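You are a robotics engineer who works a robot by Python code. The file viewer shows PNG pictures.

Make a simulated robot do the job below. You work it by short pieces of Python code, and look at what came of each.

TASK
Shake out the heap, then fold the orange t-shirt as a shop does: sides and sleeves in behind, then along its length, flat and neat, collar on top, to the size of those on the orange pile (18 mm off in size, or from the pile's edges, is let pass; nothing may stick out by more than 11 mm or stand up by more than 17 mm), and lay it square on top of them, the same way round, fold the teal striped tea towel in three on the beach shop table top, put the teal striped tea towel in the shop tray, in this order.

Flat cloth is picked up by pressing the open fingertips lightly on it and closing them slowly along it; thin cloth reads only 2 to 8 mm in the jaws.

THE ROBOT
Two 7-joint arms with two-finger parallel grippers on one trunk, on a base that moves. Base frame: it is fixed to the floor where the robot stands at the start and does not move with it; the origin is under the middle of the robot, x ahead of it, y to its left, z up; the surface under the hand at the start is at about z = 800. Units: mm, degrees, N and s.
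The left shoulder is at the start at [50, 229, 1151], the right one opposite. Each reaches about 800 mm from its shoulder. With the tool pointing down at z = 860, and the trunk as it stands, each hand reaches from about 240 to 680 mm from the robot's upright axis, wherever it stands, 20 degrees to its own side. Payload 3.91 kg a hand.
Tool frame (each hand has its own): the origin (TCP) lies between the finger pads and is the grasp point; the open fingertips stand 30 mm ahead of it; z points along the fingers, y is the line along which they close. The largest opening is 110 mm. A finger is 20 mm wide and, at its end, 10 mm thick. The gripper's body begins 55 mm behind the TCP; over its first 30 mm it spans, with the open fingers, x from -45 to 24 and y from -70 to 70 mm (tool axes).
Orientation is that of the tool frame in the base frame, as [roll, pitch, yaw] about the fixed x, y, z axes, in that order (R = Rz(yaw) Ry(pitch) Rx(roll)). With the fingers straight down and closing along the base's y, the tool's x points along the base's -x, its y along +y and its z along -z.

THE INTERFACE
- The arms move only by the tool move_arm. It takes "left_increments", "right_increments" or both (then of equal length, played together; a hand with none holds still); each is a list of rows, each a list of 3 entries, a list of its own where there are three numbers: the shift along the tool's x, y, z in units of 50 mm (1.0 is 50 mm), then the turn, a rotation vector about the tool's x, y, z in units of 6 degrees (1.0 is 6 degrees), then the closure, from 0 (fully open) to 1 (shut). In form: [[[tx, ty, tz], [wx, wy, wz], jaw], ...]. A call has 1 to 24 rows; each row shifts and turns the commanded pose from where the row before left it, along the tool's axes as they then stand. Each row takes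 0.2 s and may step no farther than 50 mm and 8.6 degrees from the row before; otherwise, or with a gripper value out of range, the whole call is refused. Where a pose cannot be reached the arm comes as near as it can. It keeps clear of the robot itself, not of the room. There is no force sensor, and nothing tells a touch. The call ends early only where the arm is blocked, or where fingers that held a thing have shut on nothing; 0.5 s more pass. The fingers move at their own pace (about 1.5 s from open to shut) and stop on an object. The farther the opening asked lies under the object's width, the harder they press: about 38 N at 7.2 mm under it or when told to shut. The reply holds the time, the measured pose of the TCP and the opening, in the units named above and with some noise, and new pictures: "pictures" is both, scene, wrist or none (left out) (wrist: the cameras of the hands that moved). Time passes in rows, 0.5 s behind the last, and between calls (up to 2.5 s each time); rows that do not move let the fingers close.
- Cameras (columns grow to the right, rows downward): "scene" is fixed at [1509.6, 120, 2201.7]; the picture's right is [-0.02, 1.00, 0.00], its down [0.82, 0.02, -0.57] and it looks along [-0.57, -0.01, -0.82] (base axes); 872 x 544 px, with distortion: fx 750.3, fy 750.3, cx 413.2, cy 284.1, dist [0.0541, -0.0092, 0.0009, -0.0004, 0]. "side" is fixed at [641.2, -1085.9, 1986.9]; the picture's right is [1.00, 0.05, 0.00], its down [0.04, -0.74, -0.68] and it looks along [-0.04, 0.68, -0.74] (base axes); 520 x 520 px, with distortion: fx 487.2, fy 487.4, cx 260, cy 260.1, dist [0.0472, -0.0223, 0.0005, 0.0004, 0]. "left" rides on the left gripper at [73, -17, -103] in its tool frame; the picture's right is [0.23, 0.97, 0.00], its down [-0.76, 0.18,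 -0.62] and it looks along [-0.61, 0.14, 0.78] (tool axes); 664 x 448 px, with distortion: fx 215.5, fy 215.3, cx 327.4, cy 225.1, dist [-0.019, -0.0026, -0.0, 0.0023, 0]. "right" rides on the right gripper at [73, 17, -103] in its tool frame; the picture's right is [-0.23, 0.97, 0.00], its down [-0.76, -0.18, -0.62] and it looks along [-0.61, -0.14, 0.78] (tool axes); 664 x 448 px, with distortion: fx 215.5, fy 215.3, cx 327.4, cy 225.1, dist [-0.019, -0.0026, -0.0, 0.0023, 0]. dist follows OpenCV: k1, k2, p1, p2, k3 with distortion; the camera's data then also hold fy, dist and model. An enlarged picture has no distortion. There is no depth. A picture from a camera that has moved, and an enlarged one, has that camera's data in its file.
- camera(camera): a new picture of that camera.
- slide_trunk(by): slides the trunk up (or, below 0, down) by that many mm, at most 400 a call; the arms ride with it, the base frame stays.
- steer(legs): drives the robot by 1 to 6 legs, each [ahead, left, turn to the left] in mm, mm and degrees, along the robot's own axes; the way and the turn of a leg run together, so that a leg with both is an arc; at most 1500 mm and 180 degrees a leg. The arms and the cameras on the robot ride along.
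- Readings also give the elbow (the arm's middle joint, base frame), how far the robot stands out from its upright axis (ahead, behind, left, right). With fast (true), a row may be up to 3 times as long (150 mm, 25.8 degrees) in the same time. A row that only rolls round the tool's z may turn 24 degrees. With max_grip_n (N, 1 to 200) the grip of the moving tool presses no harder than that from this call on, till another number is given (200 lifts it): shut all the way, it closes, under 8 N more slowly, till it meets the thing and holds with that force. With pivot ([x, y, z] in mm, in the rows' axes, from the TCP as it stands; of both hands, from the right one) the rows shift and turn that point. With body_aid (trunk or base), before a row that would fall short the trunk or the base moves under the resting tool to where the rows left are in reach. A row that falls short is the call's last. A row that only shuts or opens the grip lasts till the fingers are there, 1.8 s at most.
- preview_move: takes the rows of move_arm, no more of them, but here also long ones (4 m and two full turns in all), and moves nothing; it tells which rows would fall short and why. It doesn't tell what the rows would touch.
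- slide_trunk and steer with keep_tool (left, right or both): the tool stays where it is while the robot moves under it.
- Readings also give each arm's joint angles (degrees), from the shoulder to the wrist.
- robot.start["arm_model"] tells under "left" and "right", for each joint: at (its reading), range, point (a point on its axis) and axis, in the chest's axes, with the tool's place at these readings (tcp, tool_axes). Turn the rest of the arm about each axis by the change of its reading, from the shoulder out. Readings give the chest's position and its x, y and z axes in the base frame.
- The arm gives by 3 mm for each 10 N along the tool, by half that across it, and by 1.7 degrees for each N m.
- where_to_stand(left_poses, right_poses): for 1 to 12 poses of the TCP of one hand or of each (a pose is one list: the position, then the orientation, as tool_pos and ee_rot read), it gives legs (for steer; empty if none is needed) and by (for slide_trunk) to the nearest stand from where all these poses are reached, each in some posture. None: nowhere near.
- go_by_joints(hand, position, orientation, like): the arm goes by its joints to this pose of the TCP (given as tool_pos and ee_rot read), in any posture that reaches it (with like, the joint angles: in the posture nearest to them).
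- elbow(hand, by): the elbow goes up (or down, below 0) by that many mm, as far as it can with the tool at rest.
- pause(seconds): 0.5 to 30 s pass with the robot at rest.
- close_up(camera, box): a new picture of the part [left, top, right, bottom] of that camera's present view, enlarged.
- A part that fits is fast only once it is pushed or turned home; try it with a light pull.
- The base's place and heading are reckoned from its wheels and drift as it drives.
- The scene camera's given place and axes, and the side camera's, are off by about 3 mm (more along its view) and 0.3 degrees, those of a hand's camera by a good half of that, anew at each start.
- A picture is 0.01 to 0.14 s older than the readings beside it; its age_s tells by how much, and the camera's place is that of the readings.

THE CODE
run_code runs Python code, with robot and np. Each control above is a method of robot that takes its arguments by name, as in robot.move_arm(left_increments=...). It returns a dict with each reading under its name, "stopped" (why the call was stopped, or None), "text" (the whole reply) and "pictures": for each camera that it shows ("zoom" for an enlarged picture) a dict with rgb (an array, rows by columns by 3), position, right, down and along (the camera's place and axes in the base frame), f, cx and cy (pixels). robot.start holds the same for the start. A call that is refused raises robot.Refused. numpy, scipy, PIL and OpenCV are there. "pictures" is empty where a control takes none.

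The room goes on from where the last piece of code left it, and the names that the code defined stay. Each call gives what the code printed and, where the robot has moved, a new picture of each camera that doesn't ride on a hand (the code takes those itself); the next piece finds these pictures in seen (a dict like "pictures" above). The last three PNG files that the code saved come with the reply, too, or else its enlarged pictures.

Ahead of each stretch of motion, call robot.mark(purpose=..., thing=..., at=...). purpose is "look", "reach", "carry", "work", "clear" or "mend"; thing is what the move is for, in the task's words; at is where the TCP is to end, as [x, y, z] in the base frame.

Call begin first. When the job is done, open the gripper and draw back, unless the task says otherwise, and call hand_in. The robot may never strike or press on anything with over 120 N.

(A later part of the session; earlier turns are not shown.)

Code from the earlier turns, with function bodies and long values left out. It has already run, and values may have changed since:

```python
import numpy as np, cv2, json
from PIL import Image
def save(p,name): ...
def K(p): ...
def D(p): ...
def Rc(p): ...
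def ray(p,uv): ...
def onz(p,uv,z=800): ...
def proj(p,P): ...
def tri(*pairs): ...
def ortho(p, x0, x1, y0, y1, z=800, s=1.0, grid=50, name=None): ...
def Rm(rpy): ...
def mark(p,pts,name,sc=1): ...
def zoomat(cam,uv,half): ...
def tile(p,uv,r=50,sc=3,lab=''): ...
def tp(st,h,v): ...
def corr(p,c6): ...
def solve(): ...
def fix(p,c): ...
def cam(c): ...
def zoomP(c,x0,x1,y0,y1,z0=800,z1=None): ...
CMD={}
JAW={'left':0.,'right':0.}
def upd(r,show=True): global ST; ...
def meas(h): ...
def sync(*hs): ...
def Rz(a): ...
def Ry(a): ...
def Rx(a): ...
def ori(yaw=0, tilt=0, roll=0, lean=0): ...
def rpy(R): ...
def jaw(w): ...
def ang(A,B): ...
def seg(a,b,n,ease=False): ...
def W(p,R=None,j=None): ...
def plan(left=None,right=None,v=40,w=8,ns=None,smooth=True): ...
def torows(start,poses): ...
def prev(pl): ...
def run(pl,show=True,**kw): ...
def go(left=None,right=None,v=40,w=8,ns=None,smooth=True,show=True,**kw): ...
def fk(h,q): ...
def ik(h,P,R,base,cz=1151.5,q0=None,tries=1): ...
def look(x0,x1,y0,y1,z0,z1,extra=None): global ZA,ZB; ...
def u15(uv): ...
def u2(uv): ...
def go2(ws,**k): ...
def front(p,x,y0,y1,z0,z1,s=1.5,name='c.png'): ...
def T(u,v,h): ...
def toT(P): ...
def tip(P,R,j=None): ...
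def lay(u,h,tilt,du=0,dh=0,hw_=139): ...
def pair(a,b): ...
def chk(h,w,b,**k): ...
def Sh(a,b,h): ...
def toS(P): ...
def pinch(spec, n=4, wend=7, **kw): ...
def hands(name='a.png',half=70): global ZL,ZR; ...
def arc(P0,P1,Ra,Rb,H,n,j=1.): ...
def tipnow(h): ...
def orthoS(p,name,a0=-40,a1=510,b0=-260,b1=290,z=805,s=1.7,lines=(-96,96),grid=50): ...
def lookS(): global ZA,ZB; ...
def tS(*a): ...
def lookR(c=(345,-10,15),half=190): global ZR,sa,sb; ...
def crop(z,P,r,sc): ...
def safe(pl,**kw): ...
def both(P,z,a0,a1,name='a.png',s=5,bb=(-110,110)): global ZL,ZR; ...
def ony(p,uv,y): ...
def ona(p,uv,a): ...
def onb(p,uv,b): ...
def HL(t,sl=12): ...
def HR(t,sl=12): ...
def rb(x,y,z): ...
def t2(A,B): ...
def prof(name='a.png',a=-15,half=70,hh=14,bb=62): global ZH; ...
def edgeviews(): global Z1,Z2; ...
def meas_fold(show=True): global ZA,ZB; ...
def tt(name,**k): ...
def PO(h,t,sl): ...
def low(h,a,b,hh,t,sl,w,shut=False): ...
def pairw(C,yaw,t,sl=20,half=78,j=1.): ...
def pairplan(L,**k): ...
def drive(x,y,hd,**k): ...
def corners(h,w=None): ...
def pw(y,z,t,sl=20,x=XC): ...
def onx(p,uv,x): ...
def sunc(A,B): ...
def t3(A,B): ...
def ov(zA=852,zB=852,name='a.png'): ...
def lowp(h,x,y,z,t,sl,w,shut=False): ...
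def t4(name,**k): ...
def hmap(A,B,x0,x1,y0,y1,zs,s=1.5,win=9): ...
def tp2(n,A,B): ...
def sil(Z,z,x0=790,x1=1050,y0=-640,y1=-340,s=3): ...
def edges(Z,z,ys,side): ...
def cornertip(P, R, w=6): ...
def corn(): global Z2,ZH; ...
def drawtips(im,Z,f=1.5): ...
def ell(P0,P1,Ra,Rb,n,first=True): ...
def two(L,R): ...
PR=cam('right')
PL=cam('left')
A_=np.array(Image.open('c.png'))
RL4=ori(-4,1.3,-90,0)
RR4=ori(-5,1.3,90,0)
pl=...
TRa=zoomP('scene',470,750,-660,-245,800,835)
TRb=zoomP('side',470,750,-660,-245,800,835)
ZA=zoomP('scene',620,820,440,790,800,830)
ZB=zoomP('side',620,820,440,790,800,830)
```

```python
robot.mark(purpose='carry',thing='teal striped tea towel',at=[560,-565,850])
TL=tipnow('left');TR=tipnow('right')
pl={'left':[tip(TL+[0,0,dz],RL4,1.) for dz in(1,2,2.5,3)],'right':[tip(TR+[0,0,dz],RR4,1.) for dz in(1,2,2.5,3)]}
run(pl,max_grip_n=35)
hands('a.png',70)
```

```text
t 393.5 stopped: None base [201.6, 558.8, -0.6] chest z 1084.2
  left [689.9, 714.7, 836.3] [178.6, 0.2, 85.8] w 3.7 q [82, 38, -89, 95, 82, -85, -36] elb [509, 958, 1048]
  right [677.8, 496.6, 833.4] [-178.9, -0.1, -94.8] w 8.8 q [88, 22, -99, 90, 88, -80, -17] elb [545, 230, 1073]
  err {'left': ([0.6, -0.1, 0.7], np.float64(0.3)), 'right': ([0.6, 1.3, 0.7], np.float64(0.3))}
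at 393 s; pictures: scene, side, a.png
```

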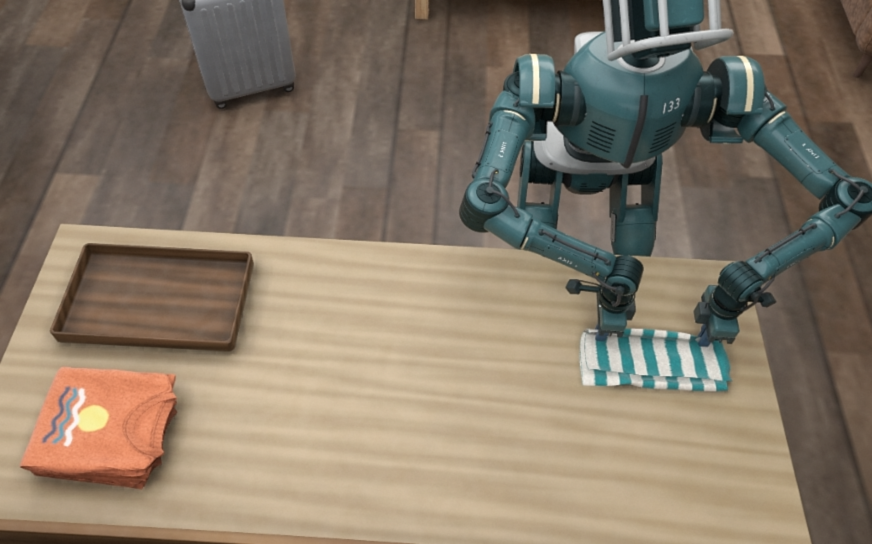

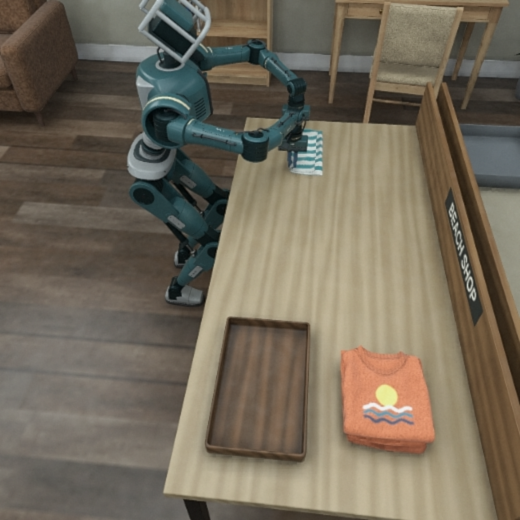

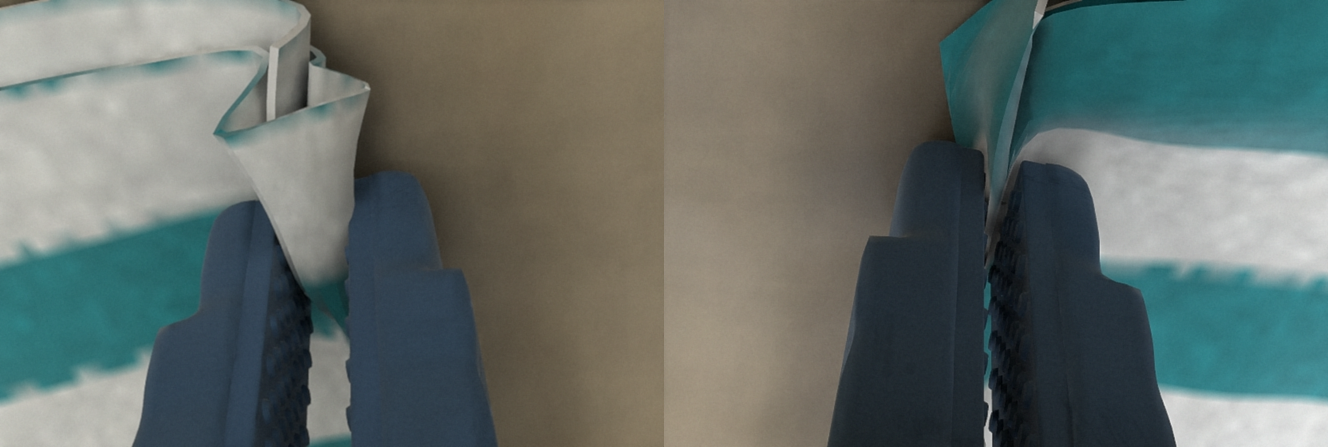

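```python
TL=tipnow('left');TR=tipnow('right')
pl={'left':[],'right':[]}
for dx,dz in[(0,6),(1,16),(3,30),(6,46),(11,63),(17,80),(24,96)]:
    pl['left'].append(tip(TL+[dx,0,dz],RL4,1.));pl['right'].append(tip(TR+[dx,0,dz],RR4,1.))
safe(pl,max_grip_n=35)
hands('a.png',90)
ZA=zoomP('scene',640,820,440,790,800,920);ZB=zoomP('side',640,820,440,790,800,920)
Image.fromarray(cv2.resize(ZA['rgb'],None,fx=1.5,fy=1.5,interpolation=cv2.INTER_CUBIC)).save('b.png');Image.fromarray(cv2.resize(ZB['rgb'],None,fx=1.5,fy=1.5,interpolation=cv2.INTER_CUBIC)).save('c.png')
```

```text
7 rows: every row is in reach
t 395.4 stopped: None base [201.6, 558.8, -0.6] chest z 1084.6
  left [714.2, 715.4, 932.2] [178.7, 0.3, 85.7] w 3.7 q [91, 35, -84, 89, 90, -95, -40] elb [519, 947, 1090]
  right [702.1, 496.5, 928.4] [-179.0, -0.1, -94.8] w 8.5 q [96, 20, -93, 84, 95, -90, -22] elb [546, 238, 1117]
  err {'left': ([0.9, 0.6, 0.6], np.float64(0.4)), 'right': ([0.9, 1.2, -0.3], np.float64(0.4))}
at 396 s; pictures: scene, side, a.png, b.png, c.png
```

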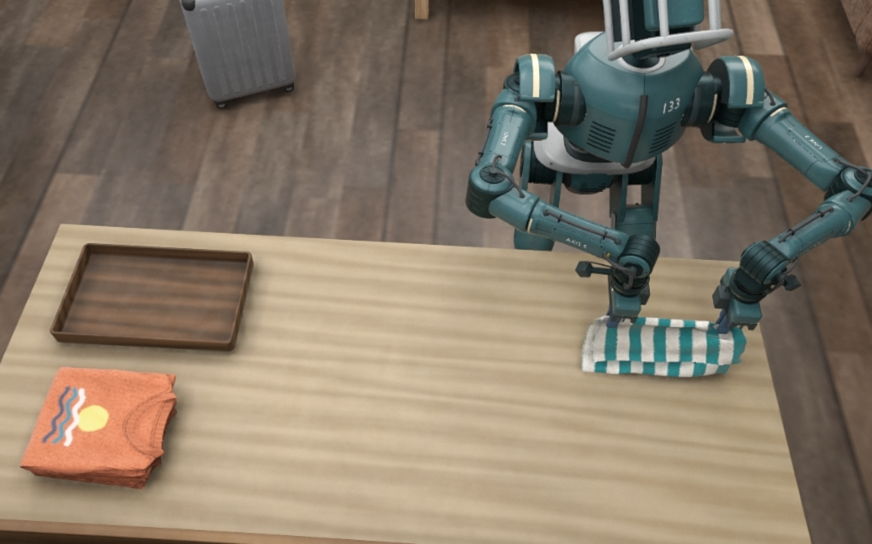

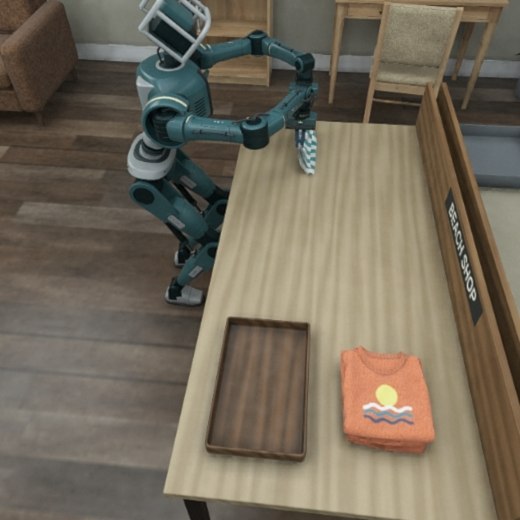

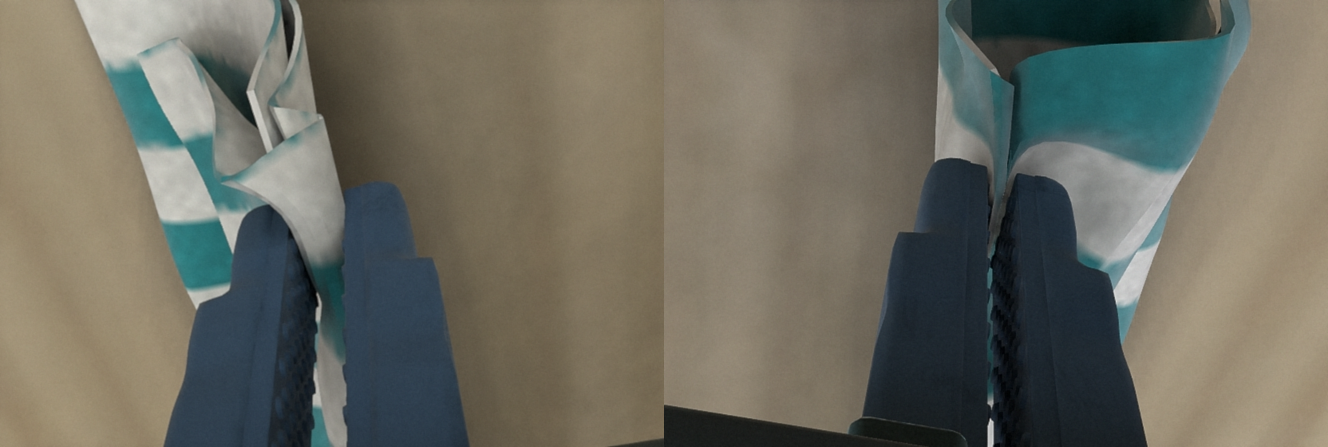

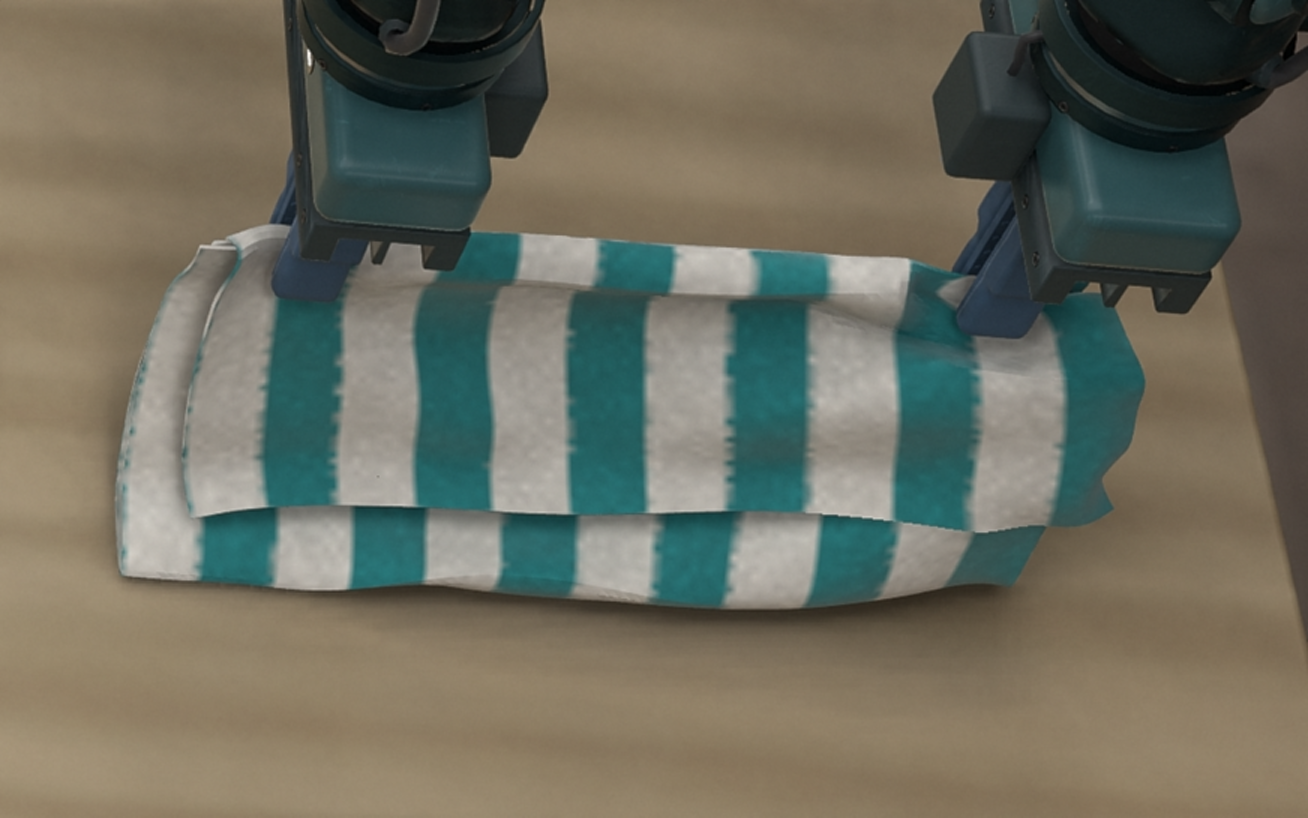

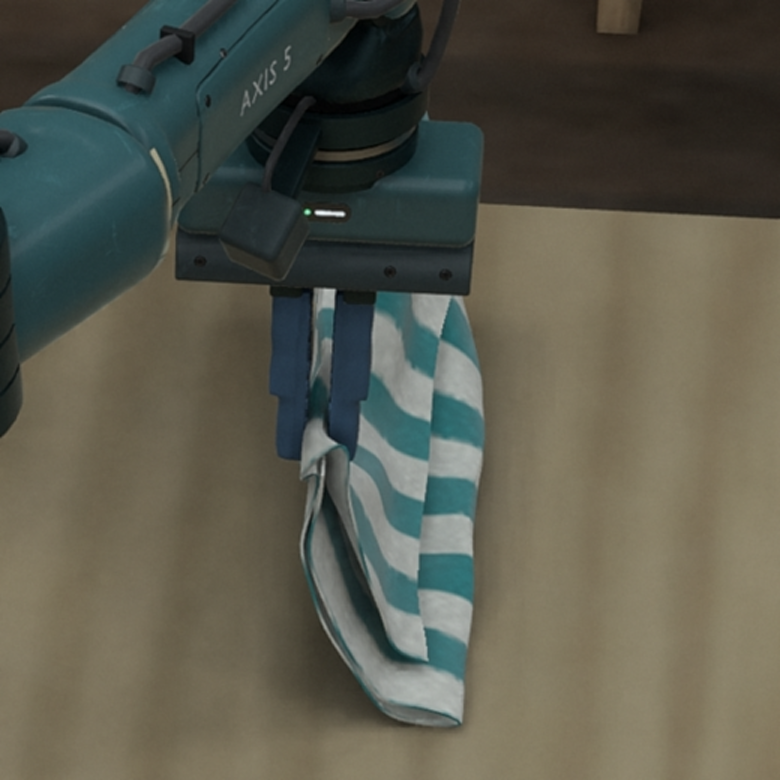

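```python
p=cam('left');ZL=zoomat('left',proj(p,[730,745,860])[0],70);Image.fromarray(cv2.resize(ZL['rgb'],None,fx=2,fy=2,interpolation=cv2.INTER_CUBIC)).save('a.png')
p=cam('right');ZR=zoomat('right',proj(p,[715,468,860])[0],70);Image.fromarray(cv2.resize(ZR['rgb'],None,fx=2,fy=2,interpolation=cv2.INTER_CUBIC)).save('b.png')
```

```text
at 396 s; pictures: a.png, b.png
```

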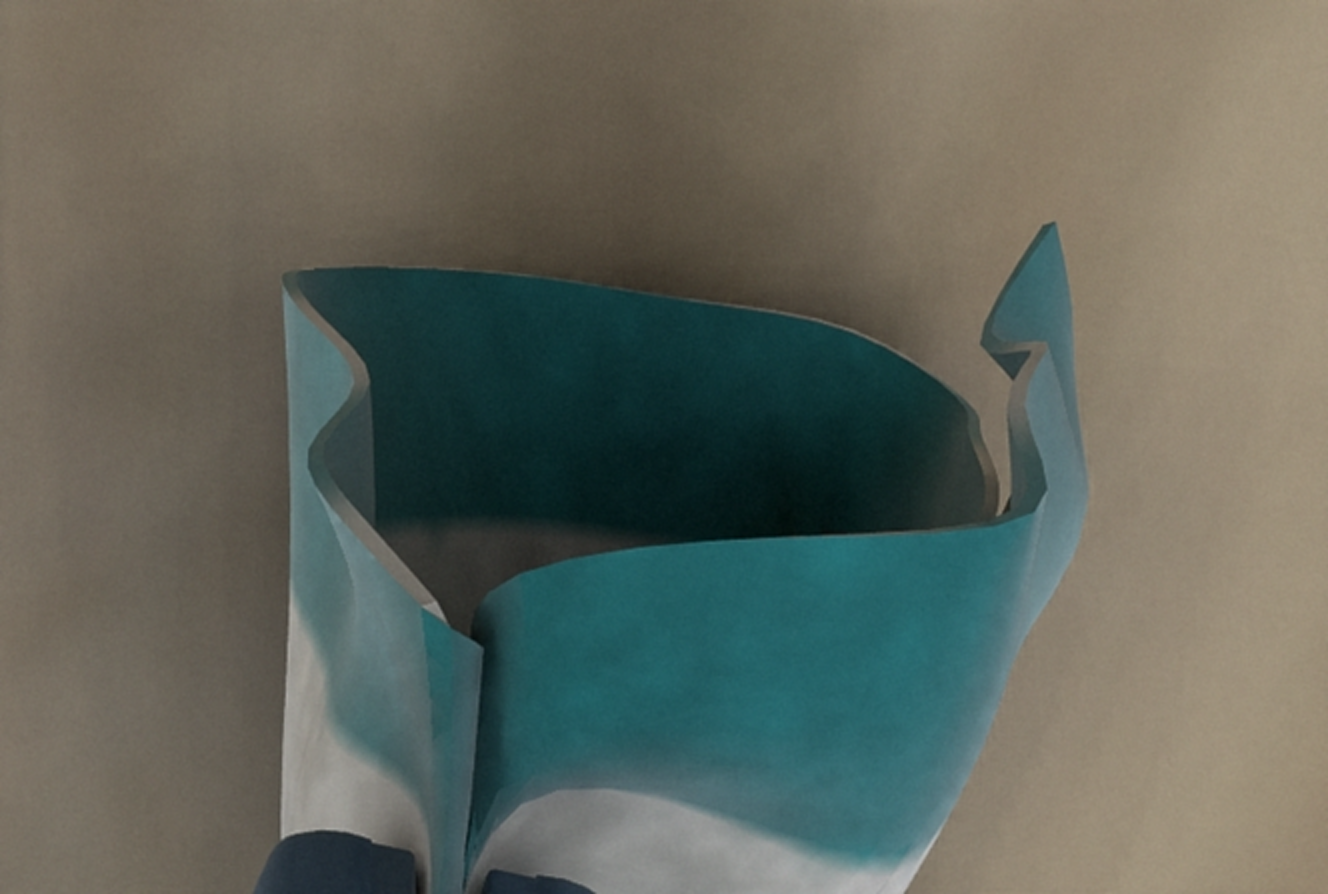

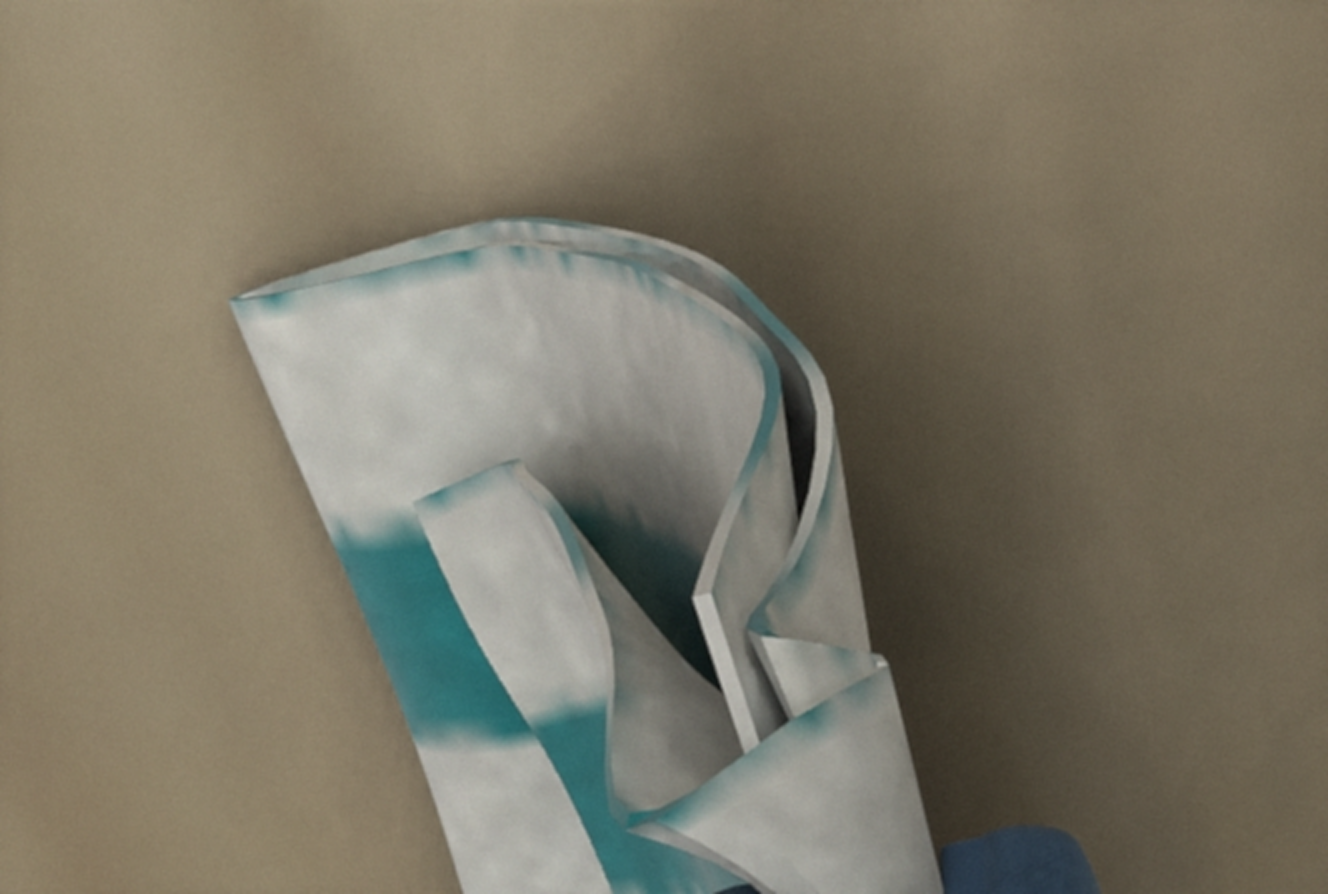

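```python
for uv in[(288,272),(560,285),(820,320),(970,410),(1000,510),(365,390),(315,460),(1035,515),(1050,225),(380,525),(700,540)]:
    print(uv,[onz(ZL,u2(uv),z).round().tolist() for z in(802,830,860,890)])
print('hem2 corner',tri((ZL,u2([1050,225])),(ZA,u15([1112,513]))))
print('bulge',tri((ZL,u2([1035,515])),(ZA,u15([1143,380]))))
print('low corner',tri((ZL,u2([820,320])),(ZA,u15([1015,583]))),tri((ZL,u2([900,352])),(ZA,u15([1015,583]))))
ZA1=zoomP('scene',690,790,620,790,800,910);Image.fromarray(cv2.resize(ZA1['rgb'],None,fx=1.5,fy=1.5,interpolation=cv2.INTER_CUBIC)).save('a.png')
p=cam('left');Image.fromarray(cv2.resize(p['rgb'],None,fx=2,fy=2,interpolation=cv2.INTER_CUBIC)).save('b.png')
```

```text
(288, 272) [[697.0, 742.0, 802.0], [697.0, 748.0, 830.0], [697.0, 754.0, 860.0], [697.0, 761.0, 890.0]]
(560, 285) [[725.0, 745.0, 802.0], [722.0, 751.0, 830.0], [718.0, 757.0, 860.0], [715.0, 762.0, 890.0]]
(820, 320) [[753.0, 746.0, 802.0], [747.0, 752.0, 830.0], [739.0, 757.0, 860.0], [732.0, 763.0, 890.0]]
(970, 410) [[772.0, 740.0, 802.0], [763.0, 746.0, 830.0], [754.0, 753.0, 860.0], [744.0, 759.0, 890.0]]
(1000, 510) [[779.0, 730.0, 802.0], [769.0, 738.0, 830.0], [759.0, 745.0, 860.0], [748.0, 753.0, 890.0]]
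(365, 390) [[706.0, 732.0, 802.0], [705.0, 739.0, 830.0], [704.0, 747.0, 860.0], [703.0, 754.0, 890.0]]
(315, 460) [[702.0, 724.0, 802.0], [701.0, 732.0, 830.0], [701.0, 741.0, 860.0], [701.0, 749.0, 890.0]]
(1035, 515) [[783.0, 730.0, 802.0], [773.0, 738.0, 830.0], [762.0, 745.0, 860.0], [751.0, 753.0, 890.0]]
(1050, 225) [[774.0, 759.0, 802.0], [765.0, 762.0, 830.0], [755.0, 767.0, 860.0], [746.0, 771.0, 890.0]]
(380, 525) [[710.0, 718.0, 802.0], [709.0, 727.0, 830.0], [707.0, 736.0, 860.0], [706.0, 746.0, 890.0]]
(700, 540) [[746.0, 722.0, 802.0], [740.0, 730.0, 830.0], [734.0, 739.0, 860.0], [728.0, 748.0, 890.0]]
hem2 corner (array([759.8, 768.4, 852.7]), [3.5, 3.5])
bulge (array([744.9, 761. , 911.6]), [2.9, 2.9])
low corner (array([757.1, 751.9, 803.6]), [6.9, 6.9]) (array([762.8, 750. , 811.4]), [4.6, 4.6])
at 396 s; pictures: a.png, b.png
```

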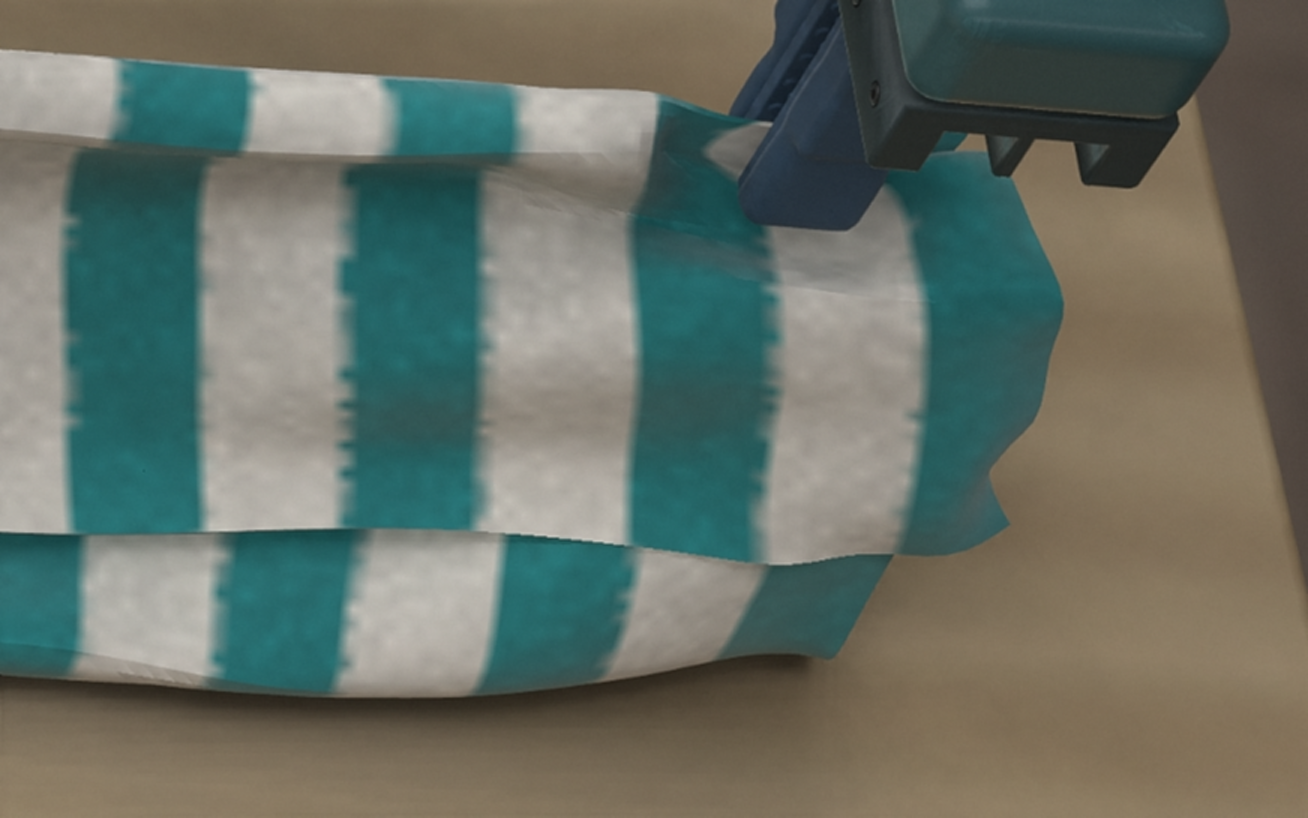

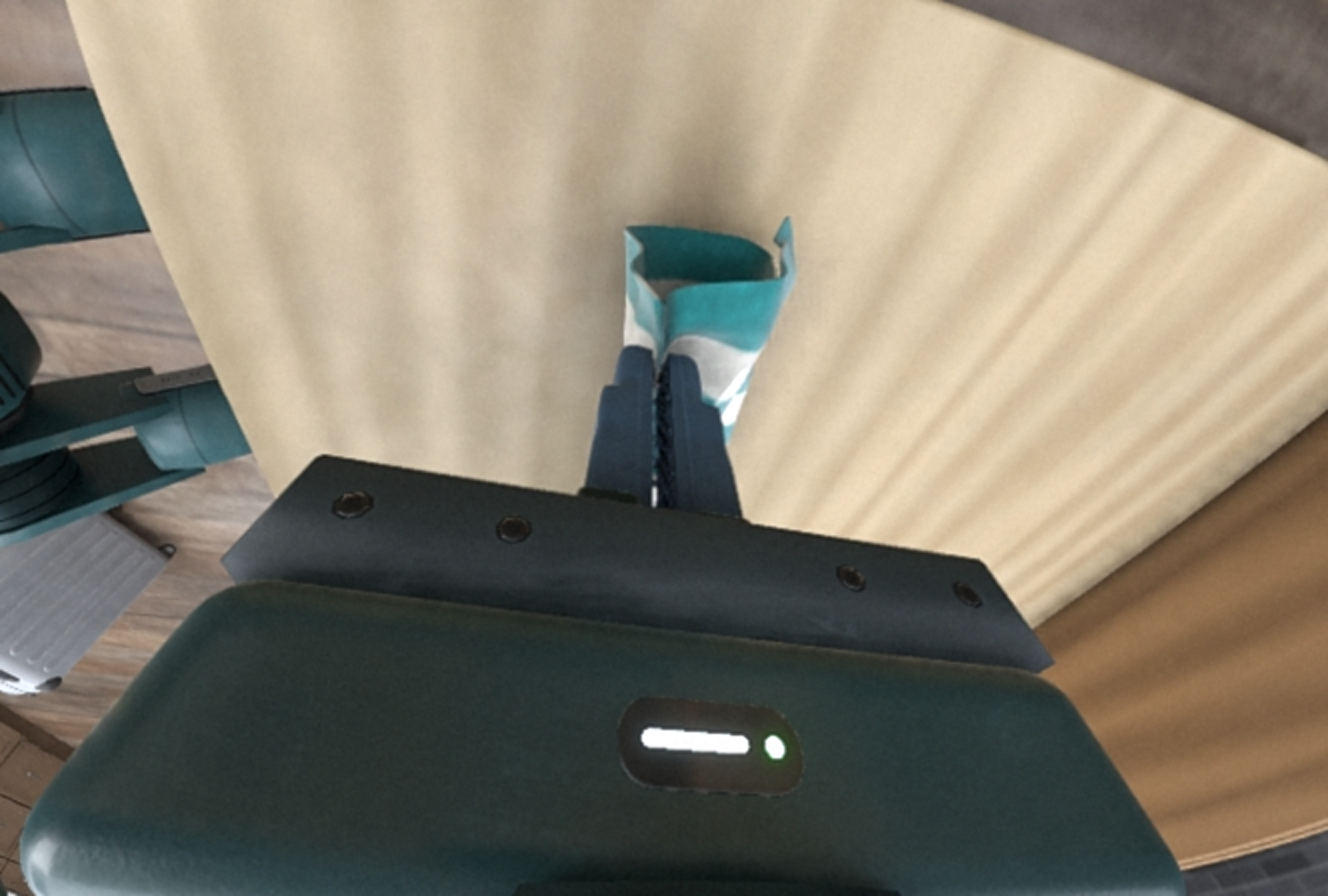

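```python
TL=tipnow('left');TR=tipnow('right')
pl={'left':[],'right':[]}
for dx,dz in[(3,8),(7,19),(10,32),(10,46),(7,60),(2,72),(-2,80)]:
    pl['left'].append(tip(TL+[dx,0,dz],RL4,1.));pl['right'].append(tip(TR+[dx,0,dz],RR4,1.))
safe(pl,max_grip_n=35)
p=cam('left');ZL=zoomat('left',proj(p,tipnow('left')+[10,25,-40])[0],70);Image.fromarray(cv2.resize(ZL['rgb'],None,fx=2,fy=2,interpolation=cv2.INTER_CUBIC)).save('a.png')
ZA=zoomP('scene',660,780,440,790,840,1000);ZB=zoomP('side',640,820,440,790,830,1000)
Image.fromarray(cv2.resize(ZA['rgb'],None,fx=1.5,fy=1.5,interpolation=cv2.INTER_CUBIC)).save('b.png');Image.fromarray(cv2.resize(ZB['rgb'],None,fx=1.5,fy=1.5,interpolation=cv2.INTER_CUBIC)).save('c.png')
```

```text
7 rows: every row is in reach
t 397.4 stopped: None base [201.6, 558.8, -0.6] chest z 1083.6
  left [712.3, 715.5, 1011.5] [178.8, -0.1, 85.7] w 3.7 q [99, 33, -81, 86, 95, -103, -41] elb [521, 938, 1127]
  right [699.8, 496.0, 1008.6] [-178.9, -0.1, -94.8] w 8.5 q [104, 19, -89, 81, 101, -97, -23] elb [541, 243, 1156]
  err {'left': ([1.0, 0.7, -0.1], np.float64(0.3)), 'right': ([0.6, 0.7, -0.1], np.float64(0.3))}
at 398 s; pictures: scene, side, a.png, b.png, c.png
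```

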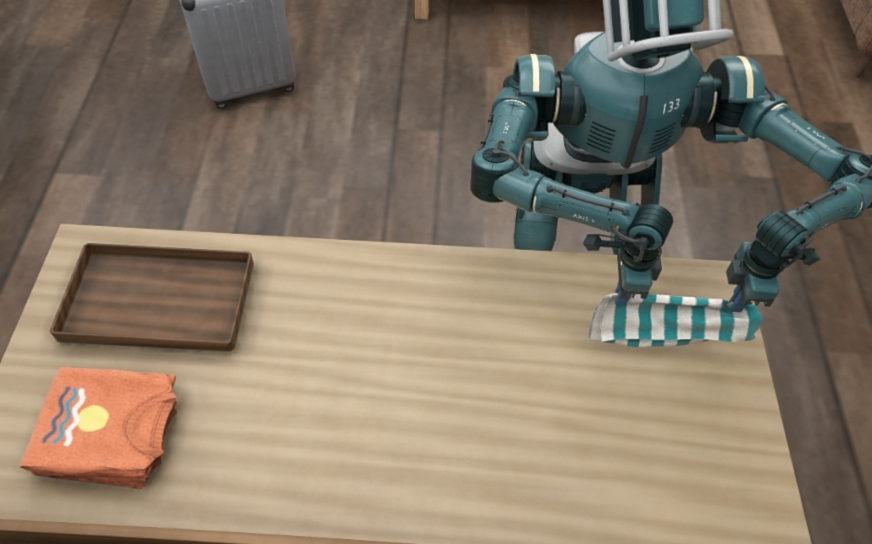

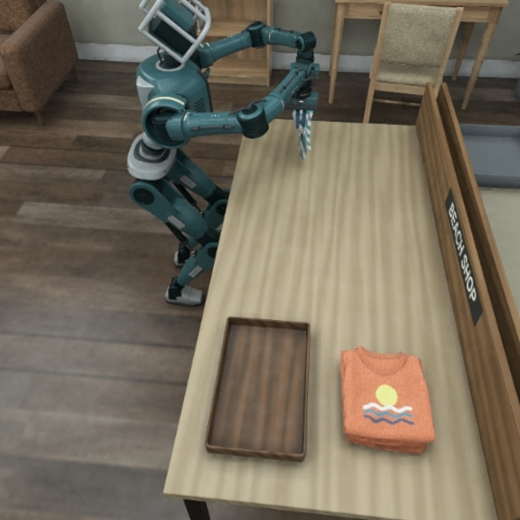

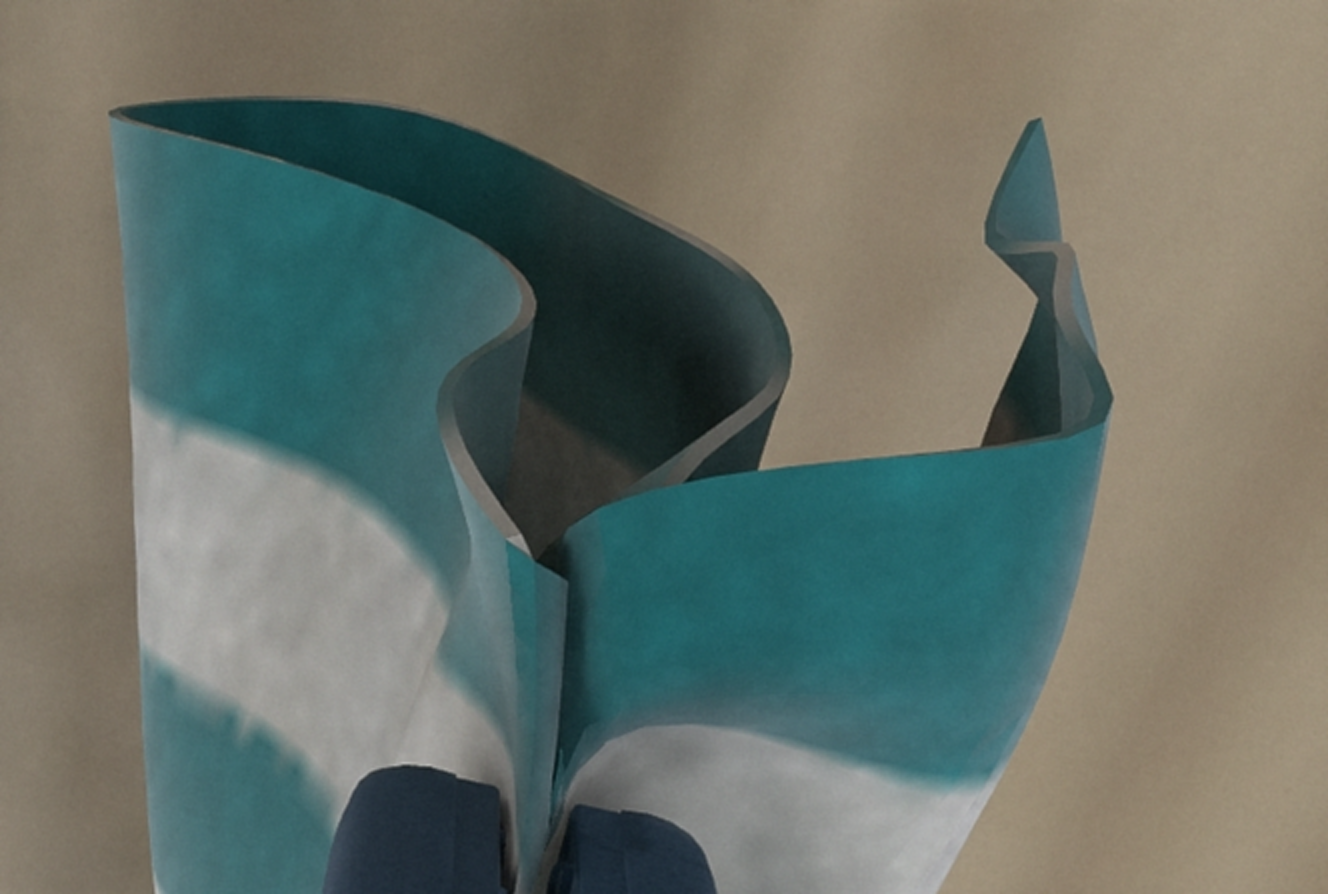

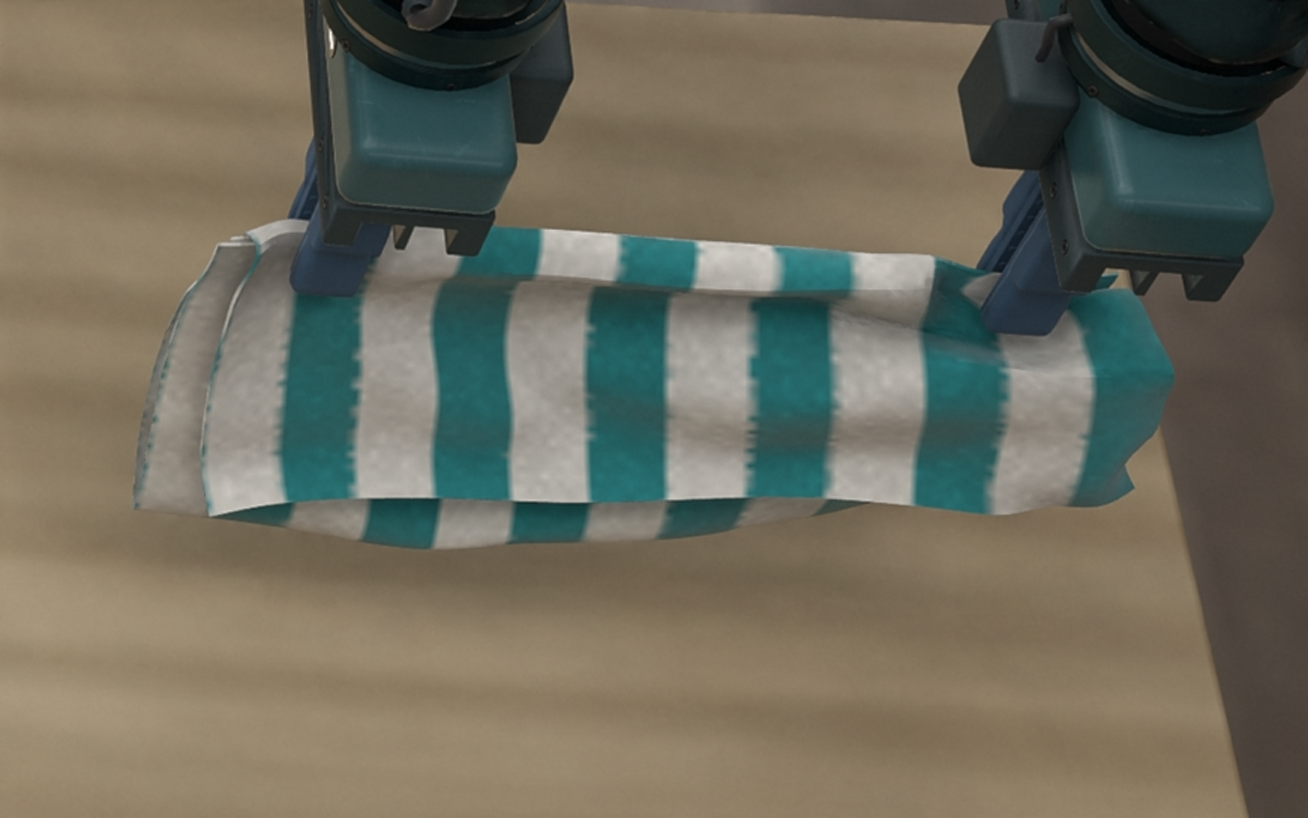

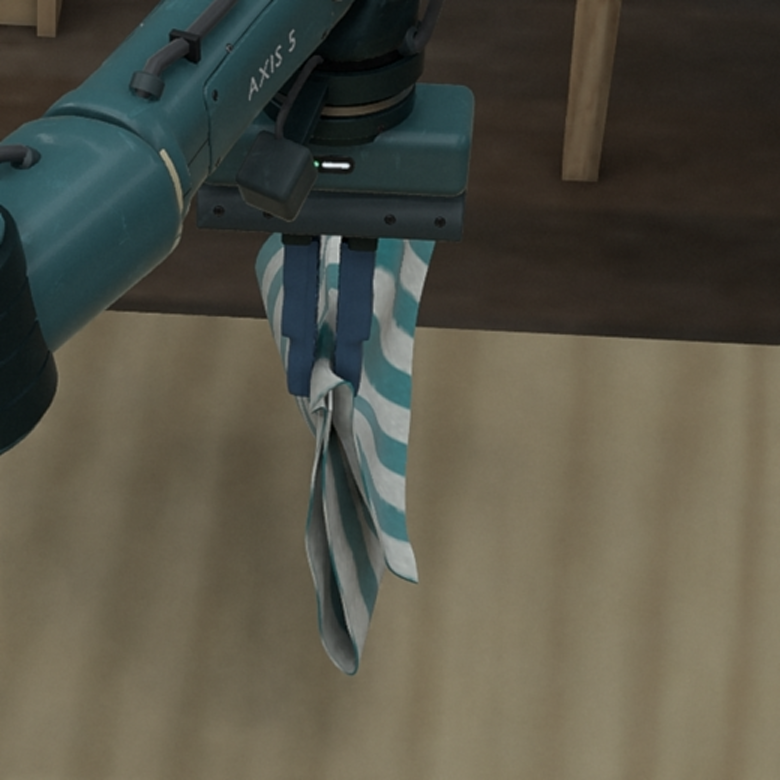

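```python
print('low right',tri((ZA,u15([135,508])),(ZB,u15([350,673]))))
print('mid low, if x=700..720',[onz(ZA,u15([432,548]),z).round().tolist() for z in(850,860,870)])
r=drive(172,-485,-0.6)
ZA=zoomP('scene',480,760,-660,-250,800,1000);ZB=zoomP('side',480,760,-660,-250,800,1000)
Image.fromarray(drawtips(cv2.resize(ZA['rgb'],None,fx=1.5,fy=1.5,interpolation=cv2.INTER_CUBIC),ZA)).save('a.png');Image.fromarray(drawtips(cv2.resize(ZB['rgb'],None,fx=2,fy=2,interpolation=cv2.INTER_CUBIC),ZB,2)).save('b.png')
```

```text
low right (array([718.8, 472.3, 853.7]), [0.8, 0.8])
mid low, if x=700..720 [[731.0, 572.0, 850.0], [737.0, 568.0, 860.0], [742.0, 565.0, 870.0]]
t 407.4 stopped: None base [182.8, -508.2, -0.1] chest z 1083.5
  left [691.3, -346.5, 1011.7] [178.8, -0.2, 86.0] w 3.7 q [99, 33, -81, 86, 95, -103, -41] elb [499, -124, 1127]
  right [680.4, -565.5, 1008.5] [-178.9, -0.1, -94.5] w 8.5 q [104, 19, -89, 81, 101, -97, -23] elb [523, -819, 1156]
at 408 s; pictures: scene, side, a.png, b.png
```

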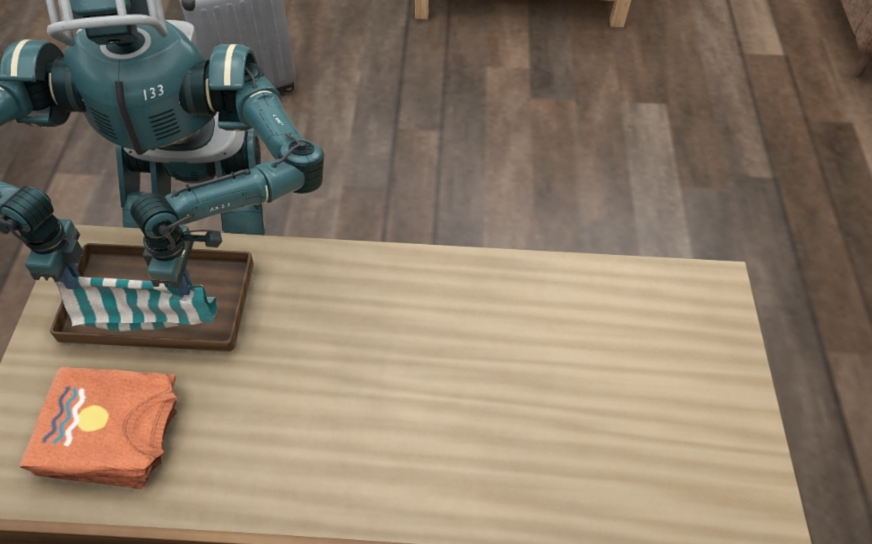

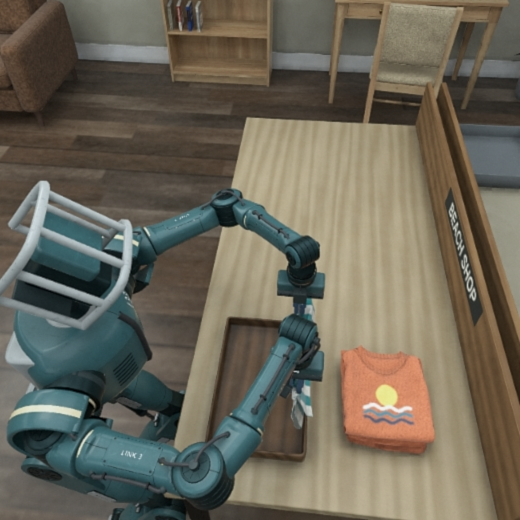

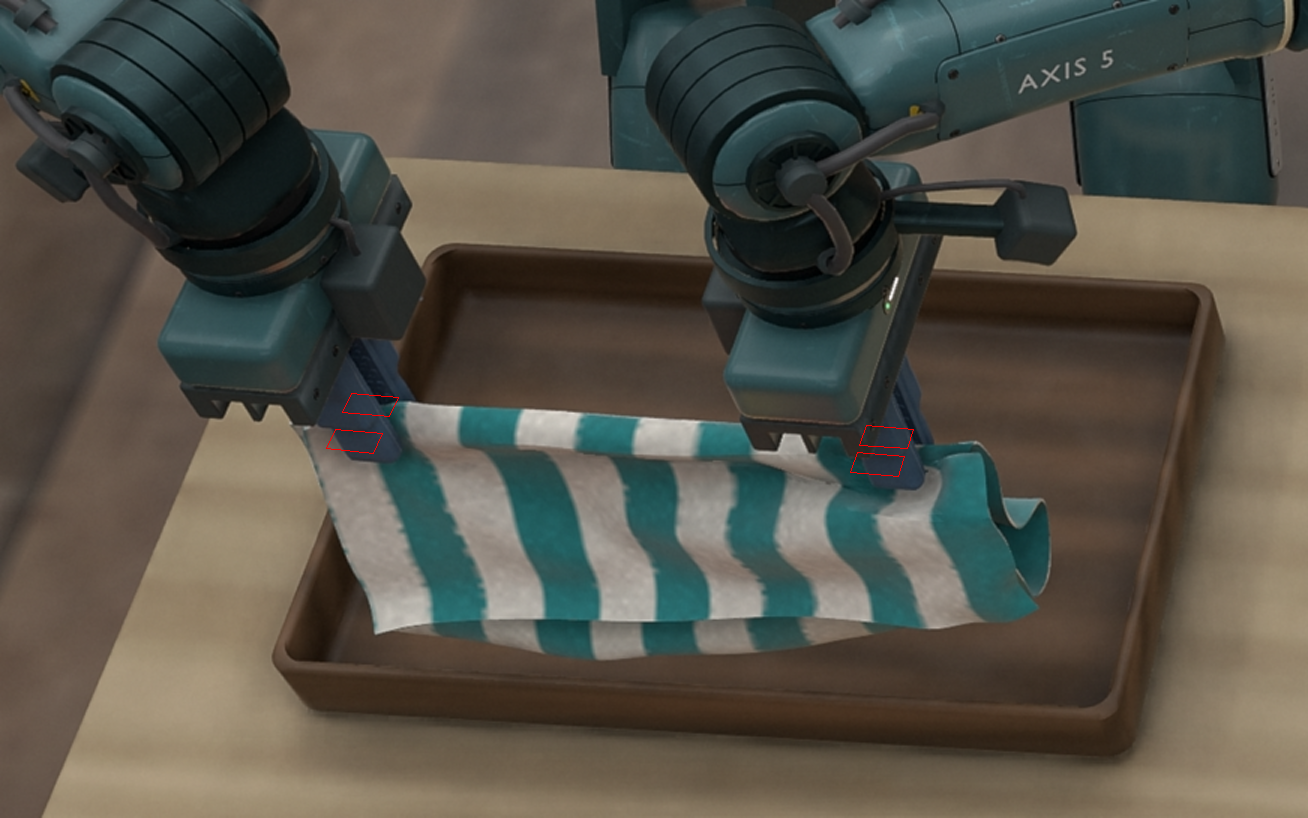

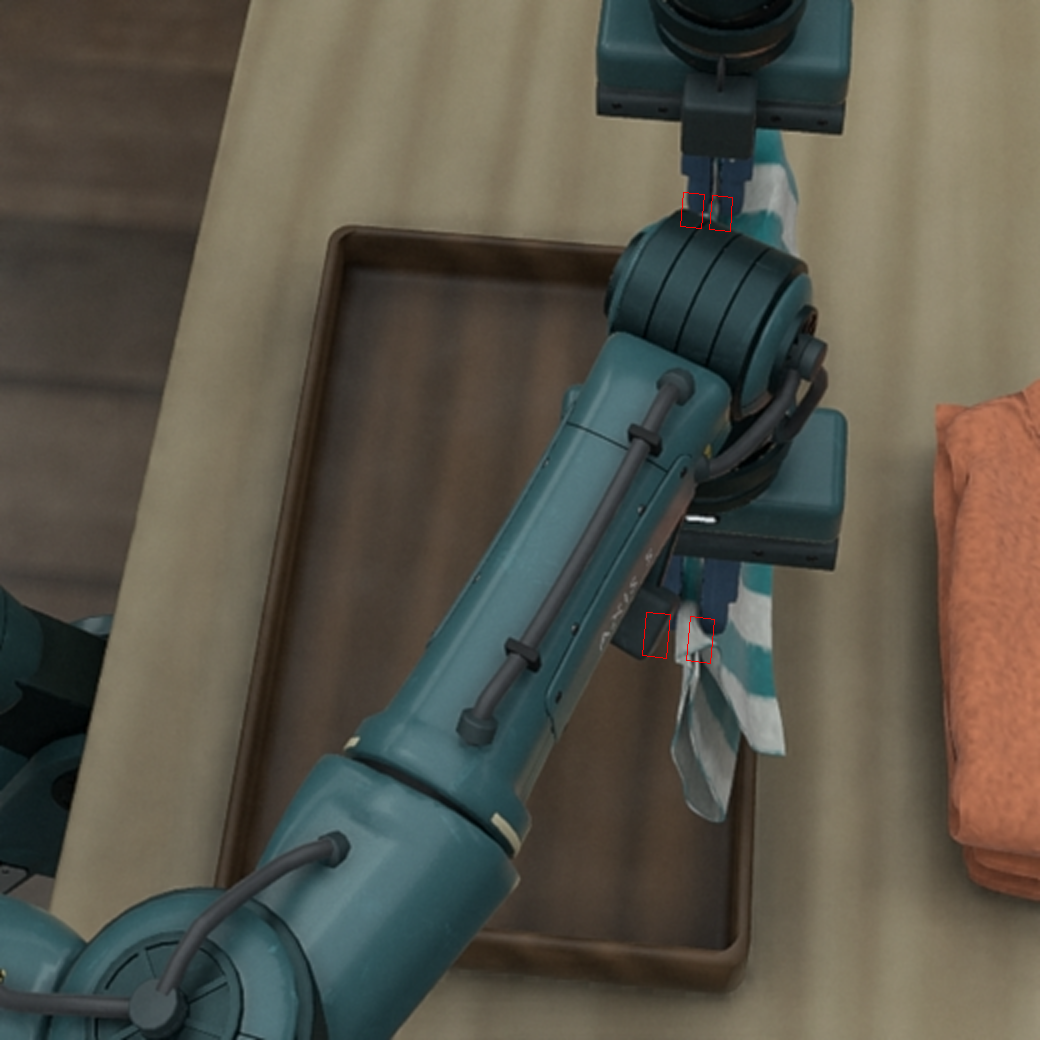

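```python
robot.mark(purpose='carry',thing='teal striped tea towel',at=[548,-567,842])
JAW['left']=JAW['right']=1.
TL=tipnow('left');TR=tipnow('right');print(TL,TR)
RL5=ori(-3,38,-90,0);RR5=ori(-3.5,38,90,0)
pl=plan(left=[tip([664,-347,965],RL5,1.)],right=[tip([653,-567,961],RR5,1.)],ns=[7])
safe(pl,max_grip_n=35)
def trayview():
    global ZA,ZB,ZL,ZR
    ZA=zoomP('scene',500,760,-660,-250,800,960);Image.fromarray(cv2.resize(ZA['rgb'],None,fx=1.5,fy=1.5,interpolation=cv2.INTER_CUBIC)).save('a.png')
    ZB=zoomP('side',500,760,-660,-250,800,960);Image.fromarray(cv2.resize(ZB['rgb'],None,fx=2,fy=2,interpolation=cv2.INTER_CUBIC)).save('b.png')
    ims=[]
    for h,s in(('right',-1),('left',1)):
        p=cam(h);t=tipnow(h);c=np.array([(t[0]+700)/2,t[1]+s*30,(t[2]+810)/2]);z=zoomat(h,proj(p,c)[0],120);ims.append(cv2.resize(z['rgb'],None,fx=1.5,fy=1.5,interpolation=cv2.INTER_CUBIC))
        if h=='left':ZL=z
        else:ZR=z
    Image.fromarray(np.vstack(ims)).save('c.png')
trayview()
```

```text
[ 691.93404542 -346.43938454  981.70676223] [ 680.97004054 -565.59737524  978.50557432]
7 rows: every row is in reach
t 409.8 stopped: None base [182.8, -508.0, -0.1] chest z 1083.2
  left [645.3, -346.1, 988.3] [142.1, 0.2, 87.0] w 3.7 q [94, 50, -82, 127, 62, -86, -16] elb [445, -53, 1100]
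  right [634.7, -565.0, 984.6] [-142.0, 0.2, -93.5] w 4.1 q [108, 26, -98, 120, 66, -87, 8] elb [505, -857, 1169]
  err {'left': ([-0.3, -0.1, -0.3], np.float64(0.2)), 'right': ([0.1, 0.9, -0.0], np.float64(0.2))}
at 410 s; pictures: scene, side, a.png, b.png, c.png
```

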